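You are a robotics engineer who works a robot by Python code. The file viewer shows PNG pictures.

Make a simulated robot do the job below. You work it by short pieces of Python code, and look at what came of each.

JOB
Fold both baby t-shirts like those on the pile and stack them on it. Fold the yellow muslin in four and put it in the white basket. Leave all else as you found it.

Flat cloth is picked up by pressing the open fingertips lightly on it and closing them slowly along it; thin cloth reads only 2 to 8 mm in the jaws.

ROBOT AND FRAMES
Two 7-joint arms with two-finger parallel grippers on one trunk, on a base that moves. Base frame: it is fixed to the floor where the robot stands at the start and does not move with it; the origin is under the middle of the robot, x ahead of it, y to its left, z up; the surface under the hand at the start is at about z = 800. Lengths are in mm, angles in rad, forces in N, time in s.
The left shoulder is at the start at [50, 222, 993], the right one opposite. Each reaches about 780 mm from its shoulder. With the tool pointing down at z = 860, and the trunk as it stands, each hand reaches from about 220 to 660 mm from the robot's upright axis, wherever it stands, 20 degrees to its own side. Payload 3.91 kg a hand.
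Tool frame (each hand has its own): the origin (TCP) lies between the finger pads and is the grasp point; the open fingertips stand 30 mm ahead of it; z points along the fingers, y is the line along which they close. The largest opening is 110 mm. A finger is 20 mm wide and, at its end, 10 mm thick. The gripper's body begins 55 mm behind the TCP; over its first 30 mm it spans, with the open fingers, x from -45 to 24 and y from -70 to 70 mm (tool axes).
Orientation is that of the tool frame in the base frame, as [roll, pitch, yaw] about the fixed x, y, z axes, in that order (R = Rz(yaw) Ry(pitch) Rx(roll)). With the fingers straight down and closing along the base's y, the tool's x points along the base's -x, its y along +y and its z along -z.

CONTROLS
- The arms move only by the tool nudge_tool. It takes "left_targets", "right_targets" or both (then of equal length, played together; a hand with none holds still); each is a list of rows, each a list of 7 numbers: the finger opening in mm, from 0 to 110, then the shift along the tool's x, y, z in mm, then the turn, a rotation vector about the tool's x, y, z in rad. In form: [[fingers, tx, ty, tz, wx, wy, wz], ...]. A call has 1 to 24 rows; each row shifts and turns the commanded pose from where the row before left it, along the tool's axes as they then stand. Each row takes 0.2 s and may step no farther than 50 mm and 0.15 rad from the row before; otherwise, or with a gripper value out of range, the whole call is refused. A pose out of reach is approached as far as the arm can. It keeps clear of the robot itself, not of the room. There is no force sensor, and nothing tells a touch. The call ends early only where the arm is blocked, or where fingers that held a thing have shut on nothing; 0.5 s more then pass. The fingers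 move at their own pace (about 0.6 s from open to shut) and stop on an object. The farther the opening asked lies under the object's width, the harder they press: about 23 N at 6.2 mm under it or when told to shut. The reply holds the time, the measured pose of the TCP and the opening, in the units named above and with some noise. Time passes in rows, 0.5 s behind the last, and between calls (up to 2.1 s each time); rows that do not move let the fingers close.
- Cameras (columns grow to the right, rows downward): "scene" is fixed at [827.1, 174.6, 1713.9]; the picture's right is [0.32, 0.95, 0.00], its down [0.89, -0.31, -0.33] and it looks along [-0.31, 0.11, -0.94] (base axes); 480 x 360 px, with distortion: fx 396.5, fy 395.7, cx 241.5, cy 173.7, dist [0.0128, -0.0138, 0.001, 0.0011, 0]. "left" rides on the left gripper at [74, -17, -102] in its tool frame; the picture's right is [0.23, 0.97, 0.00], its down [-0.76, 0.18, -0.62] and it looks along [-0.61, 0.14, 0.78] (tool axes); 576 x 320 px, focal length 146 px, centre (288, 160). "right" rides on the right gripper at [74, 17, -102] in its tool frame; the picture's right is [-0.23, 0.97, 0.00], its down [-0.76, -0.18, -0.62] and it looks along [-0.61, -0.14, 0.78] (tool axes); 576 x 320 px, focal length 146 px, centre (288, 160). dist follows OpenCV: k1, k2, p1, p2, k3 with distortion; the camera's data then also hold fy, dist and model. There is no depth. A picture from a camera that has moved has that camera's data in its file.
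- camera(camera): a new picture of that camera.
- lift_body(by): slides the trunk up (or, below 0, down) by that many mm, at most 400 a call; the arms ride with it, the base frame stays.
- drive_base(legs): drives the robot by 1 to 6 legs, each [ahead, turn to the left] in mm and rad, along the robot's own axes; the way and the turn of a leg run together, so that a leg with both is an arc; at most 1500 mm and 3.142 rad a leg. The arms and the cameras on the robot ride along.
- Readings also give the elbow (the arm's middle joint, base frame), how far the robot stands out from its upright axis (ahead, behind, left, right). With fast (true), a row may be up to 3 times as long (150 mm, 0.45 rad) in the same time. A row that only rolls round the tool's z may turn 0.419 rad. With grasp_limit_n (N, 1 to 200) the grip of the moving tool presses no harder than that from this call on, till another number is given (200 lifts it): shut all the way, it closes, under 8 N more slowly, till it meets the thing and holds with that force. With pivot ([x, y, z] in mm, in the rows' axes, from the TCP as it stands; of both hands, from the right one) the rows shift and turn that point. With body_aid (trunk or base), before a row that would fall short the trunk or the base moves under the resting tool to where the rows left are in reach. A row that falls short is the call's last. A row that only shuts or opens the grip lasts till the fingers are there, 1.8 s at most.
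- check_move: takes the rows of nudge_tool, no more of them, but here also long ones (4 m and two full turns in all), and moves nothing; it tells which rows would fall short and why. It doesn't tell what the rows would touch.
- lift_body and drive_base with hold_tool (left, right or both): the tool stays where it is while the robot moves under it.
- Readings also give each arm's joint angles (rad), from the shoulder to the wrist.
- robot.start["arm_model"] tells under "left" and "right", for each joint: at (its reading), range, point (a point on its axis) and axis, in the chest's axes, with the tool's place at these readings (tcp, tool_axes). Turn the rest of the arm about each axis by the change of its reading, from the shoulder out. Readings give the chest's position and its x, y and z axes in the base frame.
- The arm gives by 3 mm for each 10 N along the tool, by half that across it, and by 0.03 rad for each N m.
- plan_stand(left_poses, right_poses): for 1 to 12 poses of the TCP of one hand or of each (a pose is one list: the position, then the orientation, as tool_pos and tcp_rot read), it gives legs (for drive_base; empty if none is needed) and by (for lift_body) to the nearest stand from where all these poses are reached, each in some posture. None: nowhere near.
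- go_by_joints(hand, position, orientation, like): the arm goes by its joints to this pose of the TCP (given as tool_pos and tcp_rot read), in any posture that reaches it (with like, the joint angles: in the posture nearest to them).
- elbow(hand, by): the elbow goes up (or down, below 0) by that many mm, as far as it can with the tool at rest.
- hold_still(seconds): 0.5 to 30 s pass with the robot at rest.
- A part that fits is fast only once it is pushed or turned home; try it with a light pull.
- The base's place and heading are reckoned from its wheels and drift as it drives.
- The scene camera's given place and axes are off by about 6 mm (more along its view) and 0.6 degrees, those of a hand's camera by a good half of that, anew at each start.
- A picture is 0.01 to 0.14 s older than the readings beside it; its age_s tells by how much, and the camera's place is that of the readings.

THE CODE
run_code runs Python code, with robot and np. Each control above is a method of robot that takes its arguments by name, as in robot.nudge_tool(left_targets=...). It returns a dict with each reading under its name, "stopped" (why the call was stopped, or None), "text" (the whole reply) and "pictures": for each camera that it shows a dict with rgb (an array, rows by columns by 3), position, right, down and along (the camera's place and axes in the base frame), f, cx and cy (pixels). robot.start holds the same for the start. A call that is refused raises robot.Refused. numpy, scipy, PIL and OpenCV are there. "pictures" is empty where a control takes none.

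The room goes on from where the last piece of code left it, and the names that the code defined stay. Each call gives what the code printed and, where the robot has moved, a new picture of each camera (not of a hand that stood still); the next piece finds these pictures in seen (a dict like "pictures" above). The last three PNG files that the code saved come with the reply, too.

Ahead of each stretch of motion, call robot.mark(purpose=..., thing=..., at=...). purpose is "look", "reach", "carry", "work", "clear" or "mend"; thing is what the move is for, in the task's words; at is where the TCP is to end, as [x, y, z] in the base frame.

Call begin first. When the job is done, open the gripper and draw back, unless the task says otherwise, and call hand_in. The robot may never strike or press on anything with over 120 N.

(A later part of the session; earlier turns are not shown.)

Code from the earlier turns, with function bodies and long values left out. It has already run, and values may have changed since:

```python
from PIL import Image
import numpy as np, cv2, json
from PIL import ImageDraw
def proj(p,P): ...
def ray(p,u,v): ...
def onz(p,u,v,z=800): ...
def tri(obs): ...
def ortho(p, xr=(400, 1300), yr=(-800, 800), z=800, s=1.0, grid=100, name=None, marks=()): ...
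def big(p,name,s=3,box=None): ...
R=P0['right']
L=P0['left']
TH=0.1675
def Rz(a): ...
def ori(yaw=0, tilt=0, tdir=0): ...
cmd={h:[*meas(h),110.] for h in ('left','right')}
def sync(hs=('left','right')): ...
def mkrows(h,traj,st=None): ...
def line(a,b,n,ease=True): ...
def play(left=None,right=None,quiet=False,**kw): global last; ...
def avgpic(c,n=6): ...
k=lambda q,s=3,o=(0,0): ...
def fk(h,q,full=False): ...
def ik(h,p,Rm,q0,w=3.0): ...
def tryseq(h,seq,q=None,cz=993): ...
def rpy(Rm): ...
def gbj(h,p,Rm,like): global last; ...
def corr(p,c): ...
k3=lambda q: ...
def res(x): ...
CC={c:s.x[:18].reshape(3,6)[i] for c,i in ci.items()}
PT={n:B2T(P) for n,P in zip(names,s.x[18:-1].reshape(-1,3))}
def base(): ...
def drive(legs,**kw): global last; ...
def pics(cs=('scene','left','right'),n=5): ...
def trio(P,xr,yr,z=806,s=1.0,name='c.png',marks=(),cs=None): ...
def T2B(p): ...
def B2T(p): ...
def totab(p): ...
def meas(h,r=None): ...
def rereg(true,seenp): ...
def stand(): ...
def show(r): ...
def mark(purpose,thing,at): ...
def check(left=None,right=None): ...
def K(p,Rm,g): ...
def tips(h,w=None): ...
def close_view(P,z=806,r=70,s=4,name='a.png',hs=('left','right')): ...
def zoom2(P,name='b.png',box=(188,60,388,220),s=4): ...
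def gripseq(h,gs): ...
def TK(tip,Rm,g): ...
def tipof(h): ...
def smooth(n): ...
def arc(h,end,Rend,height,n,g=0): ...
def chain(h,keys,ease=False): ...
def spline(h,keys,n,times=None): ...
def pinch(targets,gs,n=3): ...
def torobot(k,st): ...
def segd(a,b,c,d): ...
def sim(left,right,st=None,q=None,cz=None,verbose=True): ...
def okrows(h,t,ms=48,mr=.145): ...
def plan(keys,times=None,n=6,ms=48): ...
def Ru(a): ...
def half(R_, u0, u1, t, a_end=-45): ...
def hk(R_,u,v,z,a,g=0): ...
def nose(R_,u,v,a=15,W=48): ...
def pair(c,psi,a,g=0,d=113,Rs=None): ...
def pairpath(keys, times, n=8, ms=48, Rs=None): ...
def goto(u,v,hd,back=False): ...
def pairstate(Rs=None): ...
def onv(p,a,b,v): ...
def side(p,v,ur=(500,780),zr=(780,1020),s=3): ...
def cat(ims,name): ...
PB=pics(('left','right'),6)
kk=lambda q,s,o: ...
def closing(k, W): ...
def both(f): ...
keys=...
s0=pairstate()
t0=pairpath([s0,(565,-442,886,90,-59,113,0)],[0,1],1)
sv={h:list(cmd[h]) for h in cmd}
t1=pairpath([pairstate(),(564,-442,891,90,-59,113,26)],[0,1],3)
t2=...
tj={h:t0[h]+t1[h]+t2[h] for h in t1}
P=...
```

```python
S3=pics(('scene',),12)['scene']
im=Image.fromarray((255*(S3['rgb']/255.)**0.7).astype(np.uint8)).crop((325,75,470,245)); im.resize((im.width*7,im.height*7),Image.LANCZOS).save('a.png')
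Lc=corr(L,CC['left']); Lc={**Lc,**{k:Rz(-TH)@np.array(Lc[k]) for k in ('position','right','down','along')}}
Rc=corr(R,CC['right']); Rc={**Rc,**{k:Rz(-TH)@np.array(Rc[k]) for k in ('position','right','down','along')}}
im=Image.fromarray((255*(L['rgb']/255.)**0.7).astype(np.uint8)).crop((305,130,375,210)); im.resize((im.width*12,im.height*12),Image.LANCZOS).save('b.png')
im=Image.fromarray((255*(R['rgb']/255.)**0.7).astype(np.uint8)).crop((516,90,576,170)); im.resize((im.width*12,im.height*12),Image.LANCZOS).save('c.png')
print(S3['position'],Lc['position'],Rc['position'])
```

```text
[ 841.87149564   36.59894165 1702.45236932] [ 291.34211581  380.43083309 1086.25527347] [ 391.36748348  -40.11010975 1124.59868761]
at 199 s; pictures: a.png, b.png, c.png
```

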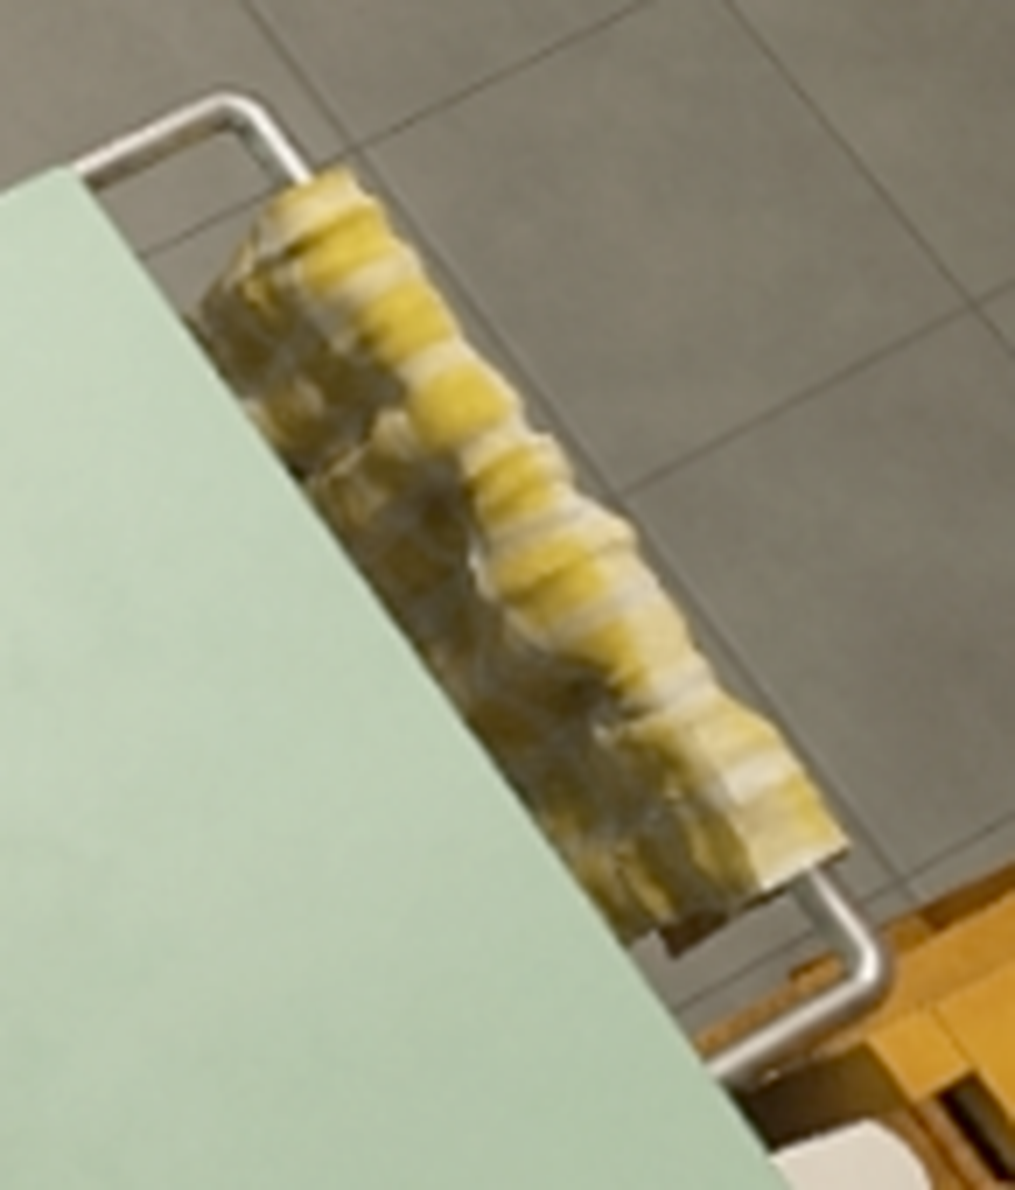

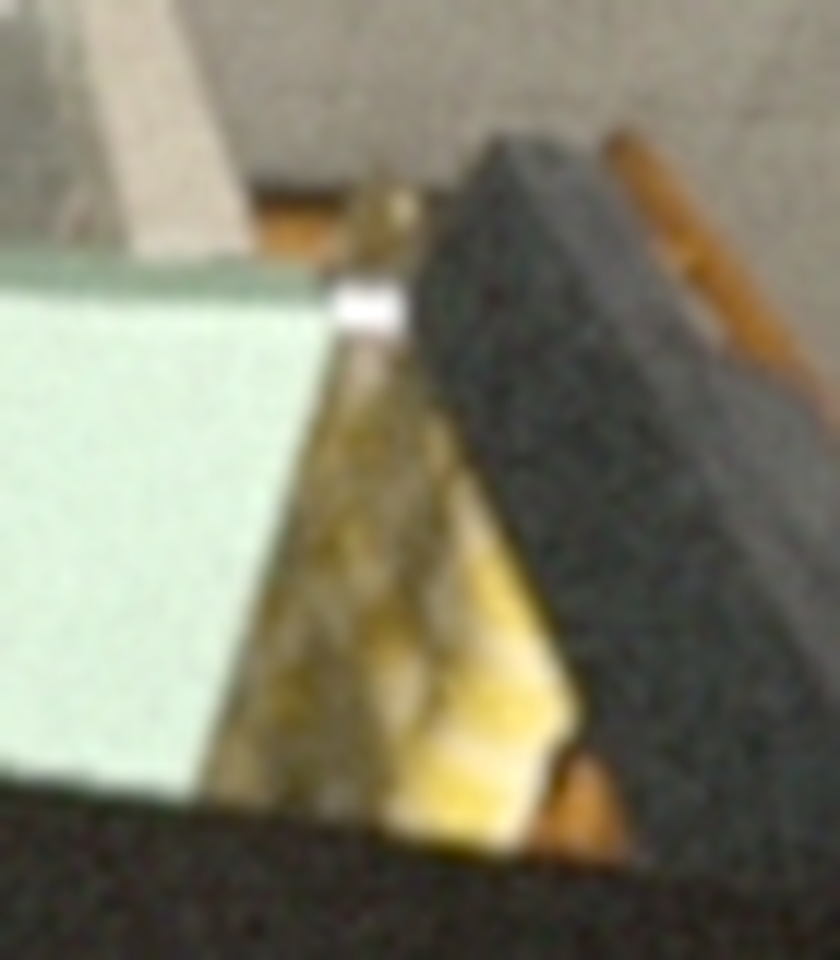

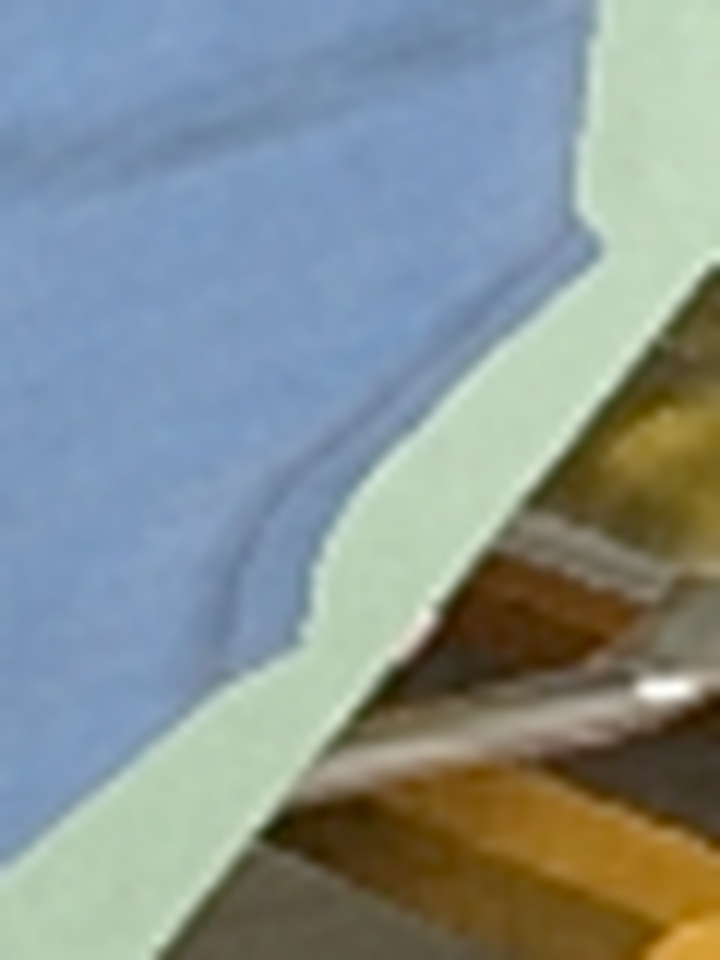

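```python
print('outer far corner',[onv(S3,421.4,211.4,v).tolist() for v in (570,580,590)])
print('inner hidden at',[onv(S3,414.3,210,v).tolist() for v in (550,560)])
print('left cam bottom',[onv(Lc,336.7,144.6,v).tolist() for v in (550,560,580)])
for z in (780,790,800): print(z,'rail',onz(S3,325+270/7,75+140/7,z).round(),onz(S3,325+835/7,75+905/7,z).round(),'stub',onz(S3,325+720/7,75+1072/7,z).round())
mark('reach','yellow muslin',(700,570,830))
r=goto(232,450,0)
raw={c:corr(avgpic(c,5),CC[c]) for c in ('left','right')}
P={c:totab(raw[c]) for c in raw}
trio(P,(400,1150),(150,750),z=801,s=1.3,marks=[PT['tcl']],cs=('left','right'))
big(P['left'],'a.png',3); big(P['right'],'b.png',3)
```

```text
outer far corner [[846.0, 570.0, 691.0], [846.0, 580.0, 672.0], [846.0, 590.0, 653.0]]
inner hidden at [[834.0, 550.0, 703.0], [834.0, 560.0, 683.0]]
left cam bottom [[538.0, 550.0, 684.0], [552.0, 560.0, 660.0], [582.0, 580.0, 613.0]]
780 rail [517. 581. 780.] [857. 582. 780.] stub [885. 512. 780.]
790 rail [521. 575. 790.] [857. 576. 790.] stub [885. 507. 790.]
800 rail [524. 569. 800.] [857. 570. 800.] stub [884. 501. 800.]
t 211.8 stopped stopped in leg 2: the robot was blocked (the scanner: something stands in the base's way); the commanded pose is now the measured one
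left [ 223.4  750.7 1024.3] err [0. 0. 0.] 0.0 grip 42.3 q [2.24, 0.28, -1.72, 1.51, 2.0, -1.77, 0.03]
right [ 377.8  806.9 1023.3] err [0. 0. 0.] 0.0 grip 44.8 q [1.91, 0.51, -1.37, 1.37, 1.91, -1.68, -1.03]
chest z 992.0 stand [258.372 327.806   1.511]
t: 211.8
left_tool_pos: [118.2, 776.7, 1024.3]
left_tcp_rot: [2.929, -0.099, -2.606]
left_grip_width: 42.3
left_joint angles: [2.241, 0.284, -1.716, 1.513, 1.997, -1.773, 0.031]
left_elbow: [-94.0, 609.0, 1171.0]
right_tool_pos: [261.4, 857.4, 1023.3]
right_tcp_rot: [-2.927, 0.234, 0.564]
right_grip_width: 44.8
right_joint angles: [1.908, 0.51, -1.368, 1.374, 1.911, -1.679, -1.035]
right_elbow: [537.0, 699.0, 1085.0]
trunk travel left (down, up): [-234.0, 248.0]
robot x, y, heading: [221.8, 365.2, 1.675]
stands out: [540.0, 290.0, 350.0, 420.0]
chest position: [220.5, 360.9, 992.0]
chest axes: [[-0.1048, 0.9945, 0.0], [-0.9945, -0.1048, 0.0], [0.0, 0.0, 1.0]]
stopped in leg 2: the robot was blocked (the scanner: something stands in the base's way); the commanded pose is now the measured one
at 212 s; pictures: scene, right, left, c.png, a.png, b.png
```

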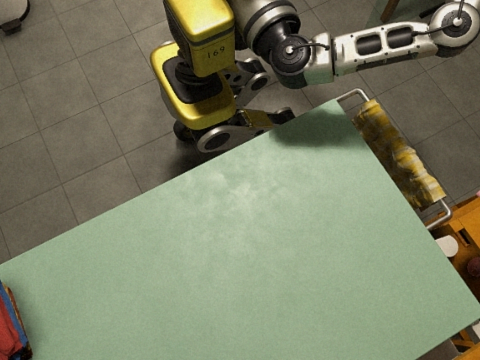

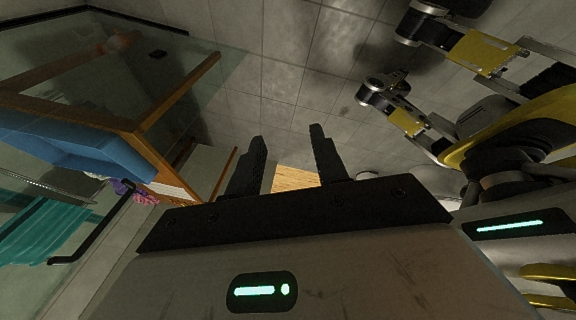

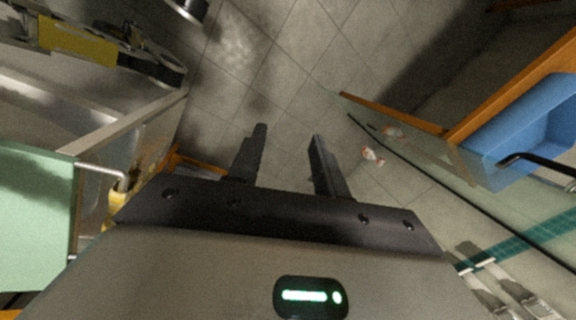

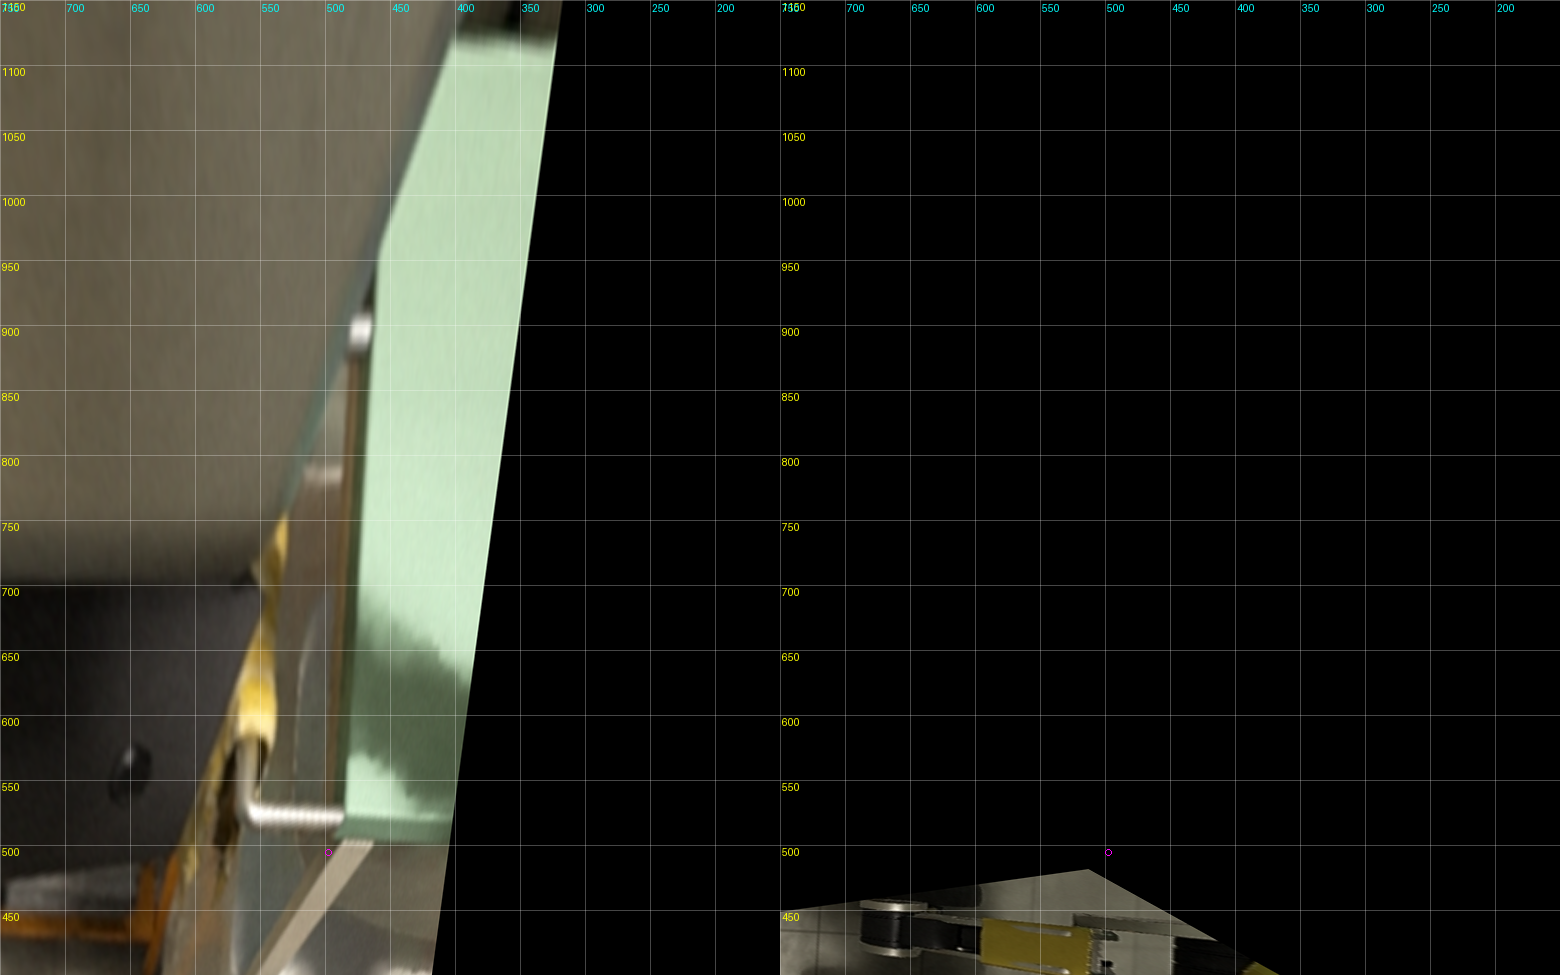

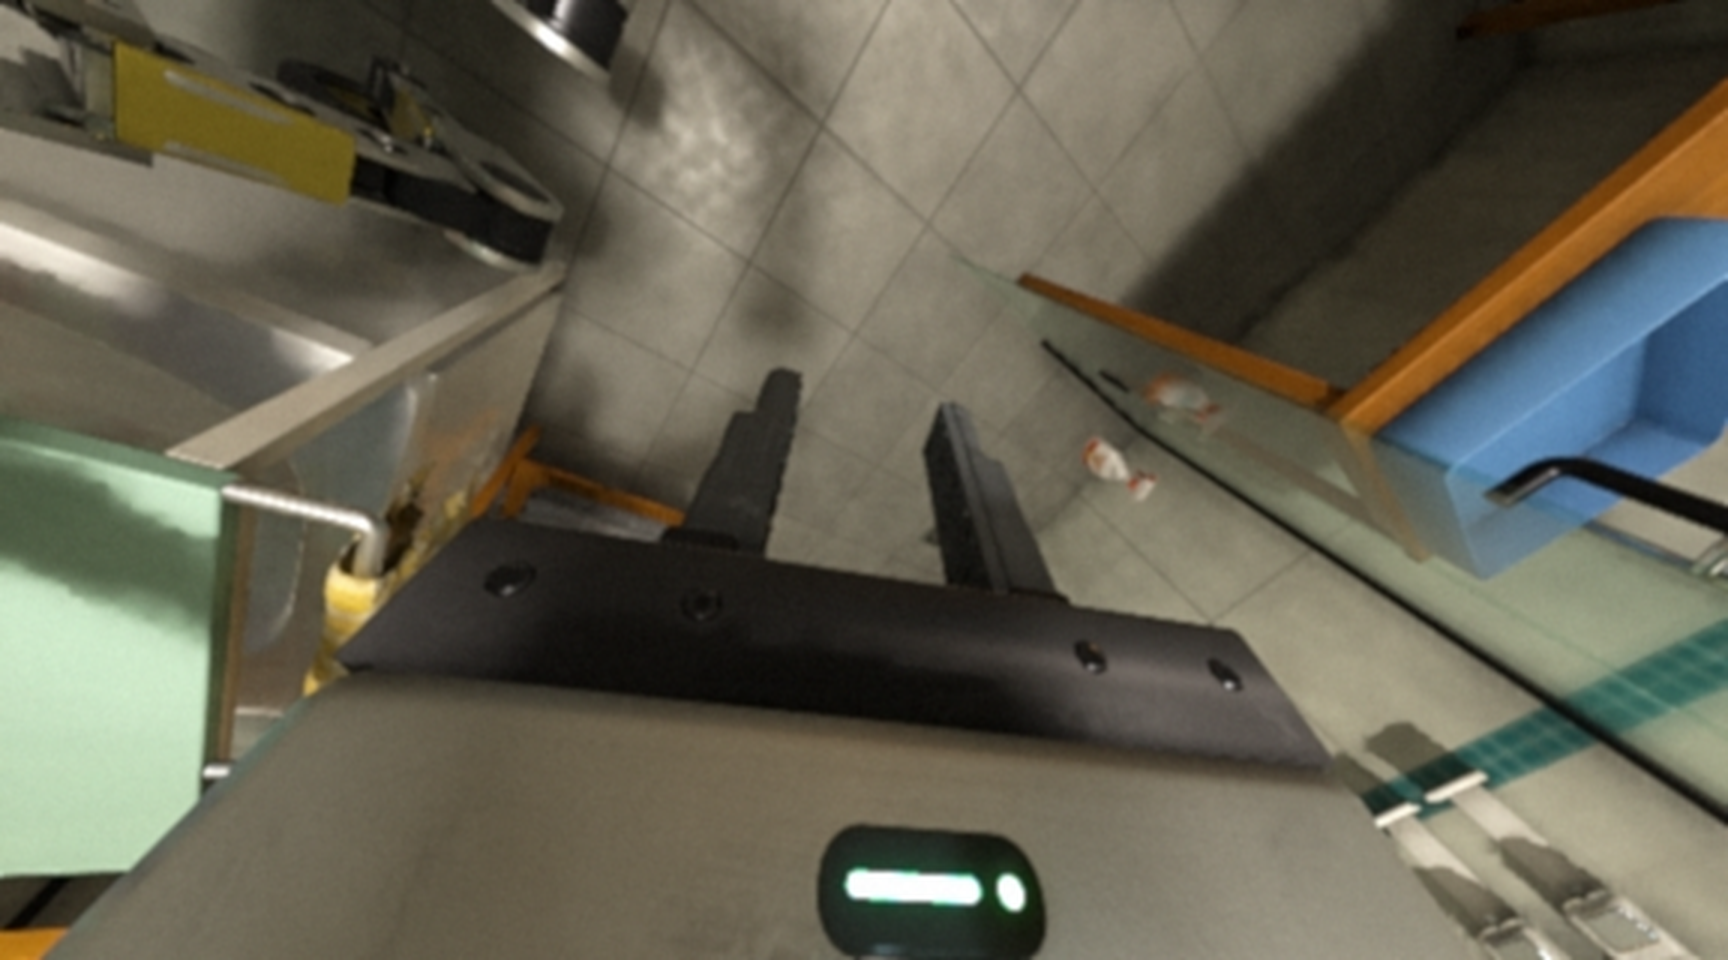

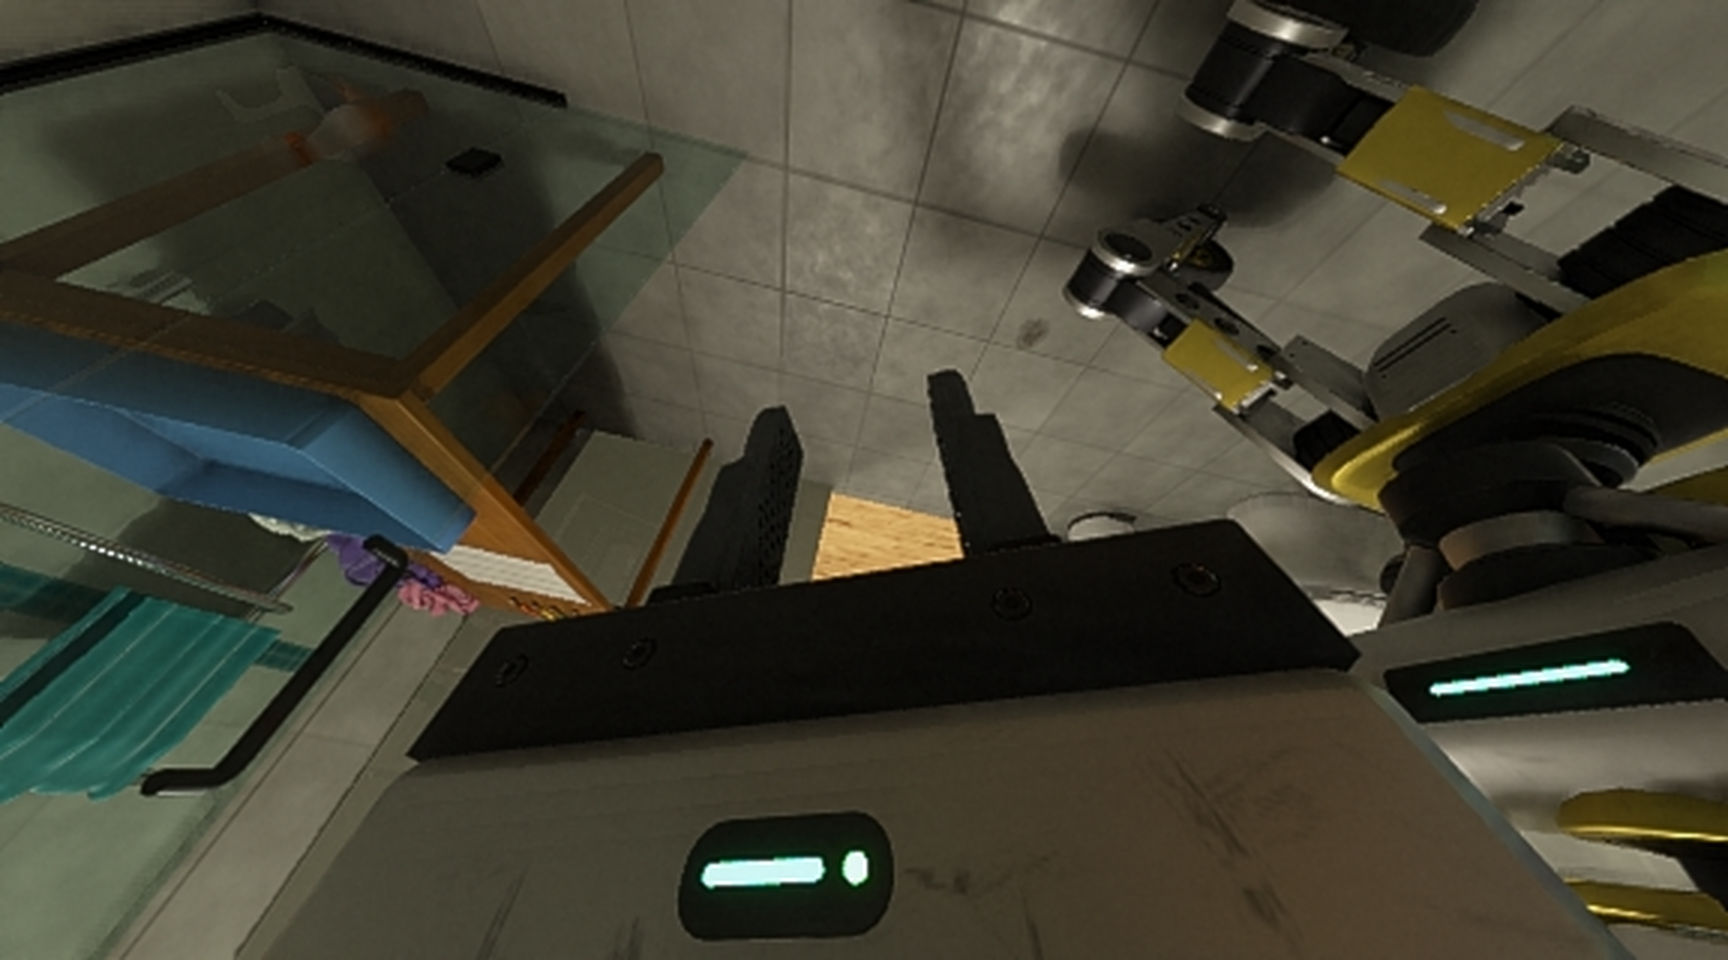

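```python
rereg([PT['tcl'],(923,497.4)],[(522,485),(950,465.5)])
print(stand())
raw={c:corr(avgpic(c,10),CC[c]) for c in ('left',)}
PM={c:totab(raw[c]) for c in raw}
im=Image.fromarray((255*(PM['left']['rgb']/255.)**0.75).astype(np.uint8)).crop((65,135,175,240)); im.resize((im.width*10,im.height*10),Image.LANCZOS).save('a.png')
def front(p,u,vr=(470,680),zr=(540,840),s=3.5,gam=.75):
    vs=vr[1]-np.arange(int((vr[1]-vr[0])*s))/s; zs=zr[1]-np.arange(int((zr[1]-zr[0])*s))/s
    Z,V=np.meshgrid(zs,vs,indexing='ij'); a,b=proj(p,np.stack([np.full_like(V,u),V,Z],-1))
    im=Image.fromarray((255*(cv2.remap(p['rgb'],a.astype(np.float32),b.astype(np.float32),cv2.INTER_CUBIC)/255.)**gam).astype(np.uint8)); d=ImageDraw.Draw(im,'RGBA')
    for v in range(int(np.ceil(vr[0]/50))*50,vr[1],50): d.line([((vr[1]-v)*s,0),((vr[1]-v)*s,im.height)],fill=(255,255,255,70)); d.text(((vr[1]-v)*s+2,2),str(v),fill='cyan')
    for z in range(int(np.ceil(zr[0]/50))*50,zr[1],50): d.line([(0,(zr[1]-z)*s),(im.width,(zr[1]-z)*s)],fill=(255,255,255,70)); d.text((2,(zr[1]-z)*s),str(z),fill='yellow')
    return im
cat([front(PM['left'],545),front(S3,545)],'b.png')
print(PM['left']['position'])
print('rail corner',tri([(PM['left'],*k3((372,527))),(S3,325+228/7,75+100/7)]))
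print('cloth near top',tri([(PM['left'],*k3((355,580))),(S3,325+315/7,75+178/7)]))
```

```text
Traceback (most recent call last):
  File "code66", line 2, in <module>
    rereg([PT['tcl'],(923,497.4)],[(522,485),(950,465.5)])
    ~~~~~^^^^^^^^^^^^^^^^^^^^^^^^^^^^^^^^^^^^^^^^^^^^^^^^^
  File "code12", line 15, in rereg
    a=np.array(true,float)[:,:2]; b=np.array([T2B([*p[:2],0])[:2] for p in seenp])
      ~~~~~~~~^^^^^^^^^^^^
ValueError: setting an array element with a sequence. The requested array has an inhomogeneous shape after 1 dimensions. The detected shape was (2,) + inhomogeneous part.
at 212 s; pictures: none, as the robot has not moved
```

```python
rereg([PT['tcl'][:2],(923,497.4)],[(522,485),(950,465.5)])
print(stand())
raw={c:corr(avgpic(c,10),CC[c]) for c in ('left',)}
PM={c:totab(raw[c]) for c in raw}
im=Image.fromarray((255*(PM['left']['rgb']/255.)**0.75).astype(np.uint8)).crop((65,135,175,240)); im.resize((im.width*10,im.height*10),Image.LANCZOS).save('a.png')
def front(p,u,vr=(470,680),zr=(540,840),s=3.5,gam=.75):
    vs=vr[1]-np.arange(int((vr[1]-vr[0])*s))/s; zs=zr[1]-np.arange(int((zr[1]-zr[0])*s))/s
    Z,V=np.meshgrid(zs,vs,indexing='ij'); a,b=proj(p,np.stack([np.full_like(V,u),V,Z],-1))
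    im=Image.fromarray((255*(cv2.remap(p['rgb'],a.astype(np.float32),b.astype(np.float32),cv2.INTER_CUBIC)/255.)**gam).astype(np.uint8)); d=ImageDraw.Draw(im,'RGBA')
    for v in range(int(np.ceil(vr[0]/50))*50,vr[1],50): d.line([((vr[1]-v)*s,0),((vr[1]-v)*s,im.height)],fill=(255,255,255,70)); d.text(((vr[1]-v)*s+2,2),str(v),fill='cyan')
    for z in range(int(np.ceil(zr[0]/50))*50,zr[1],50): d.line([(0,(zr[1]-z)*s),(im.width,(zr[1]-z)*s)],fill=(255,255,255,70)); d.text((2,(zr[1]-z)*s),str(z),fill='yellow')
    return im
cat([front(PM['left'],545),front(S3,545)],'b.png')
print(PM['left']['position'])
print('rail corner',tri([(PM['left'],*k3((372,527))),(S3,325+228/7,75+100/7)]))
print('cloth near top',tri([(PM['left'],*k3((355,580))),(S3,325+315/7,75+178/7)]))
```

```text
TO [np.float64(0.11843071393622961), array([23.91235357, 11.03395861,  0.        ])] res [[-0.0, -0.0], [0.0, 0.0]]
[238.34765371 328.30397722   1.55656929]
[ 143.97412521  691.5069799  1122.26407064]
rail corner (array([501.6, 569.4, 795.1]), array([1.2, 1.2]))
cloth near top (array([548.3, 571.4, 807.4]), array([0.9, 0.9]))
at 212 s; pictures: a.png, b.png
```

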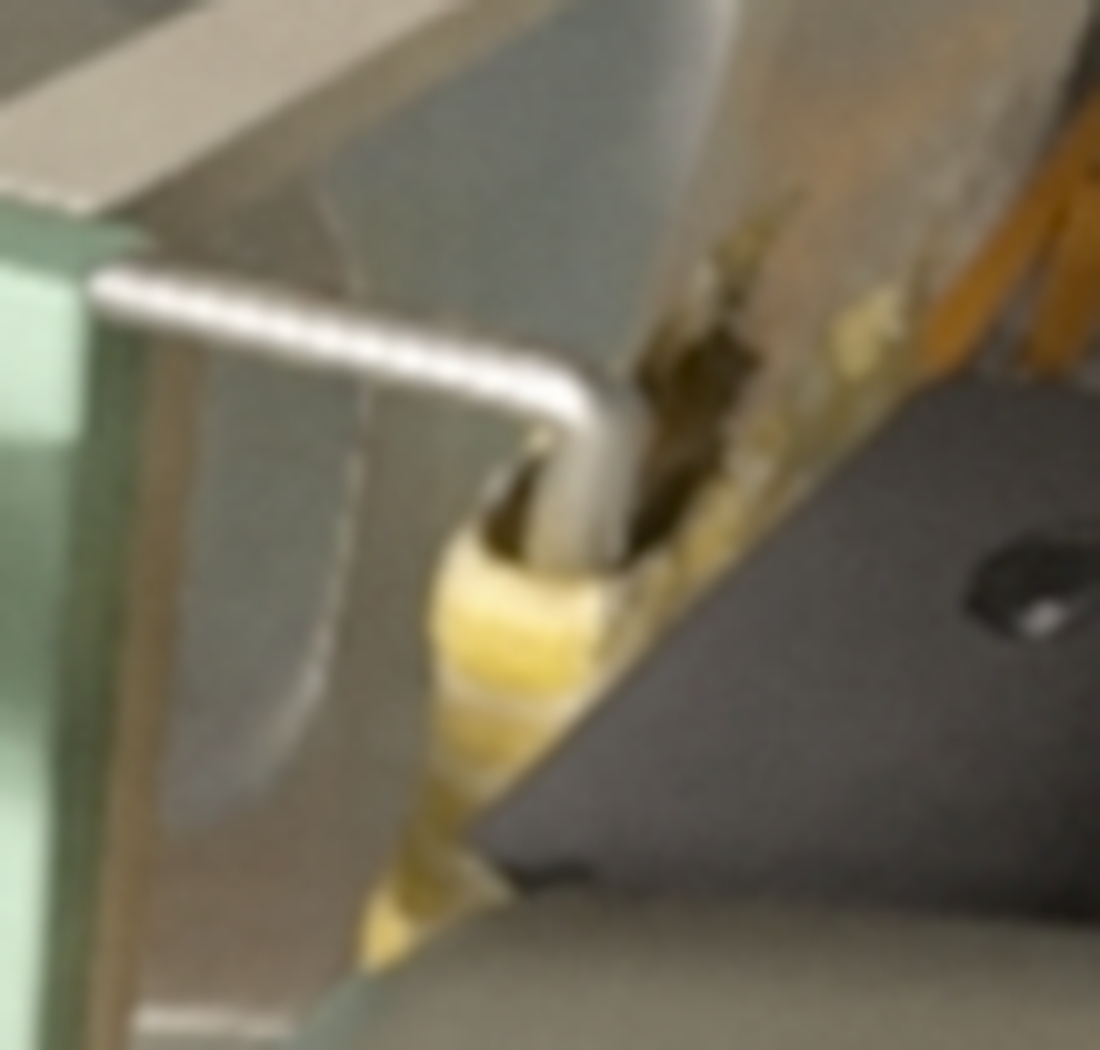

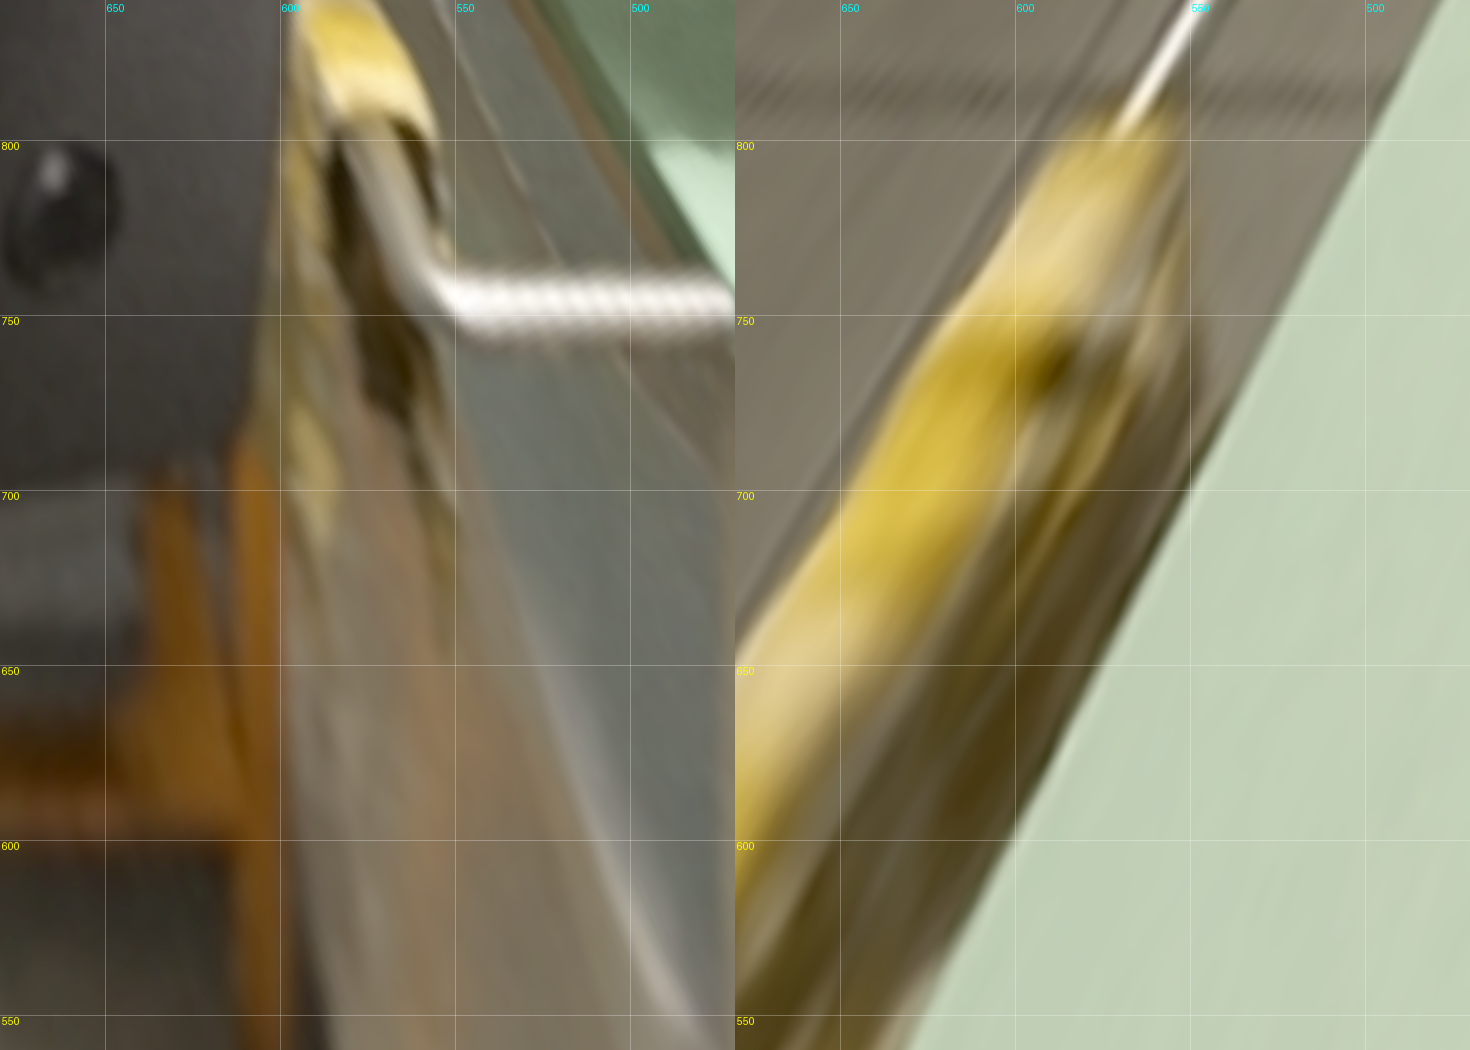

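```python
mark('reach','yellow muslin',(695,571,822))
r=drive([[0,np.radians(14)-stand()[2]]])
raw={c:corr(avgpic(c,5),CC[c]) for c in ('left','right')}
P={c:totab(raw[c]) for c in raw}
trio(P,(420,1150),(200,800),z=799,s=1.3,marks=[PT['tcl'],(501.6,569.4)],cs=('left','right'))
big(P['left'],'a.png',3); big(P['right'],'b.png',3)
```

```text
t 215.3 stopped None
left [ 630.4  492.5 1024.4] err [0. 0. 0.] 0.0 grip 42.3 q [2.24, 0.28, -1.71, 1.51, 2.0, -1.78, 0.03]
right [ 732.9  364.8 1023. ] err [0. 0. 0.] 0.0 grip 44.8 q [1.91, 0.51, -1.37, 1.38, 1.91, -1.68, -1.03]
chest z 992.0 stand [237.44  326.599   0.27 ]
at 215 s; pictures: scene, right, left, c.png, a.png, b.png
```

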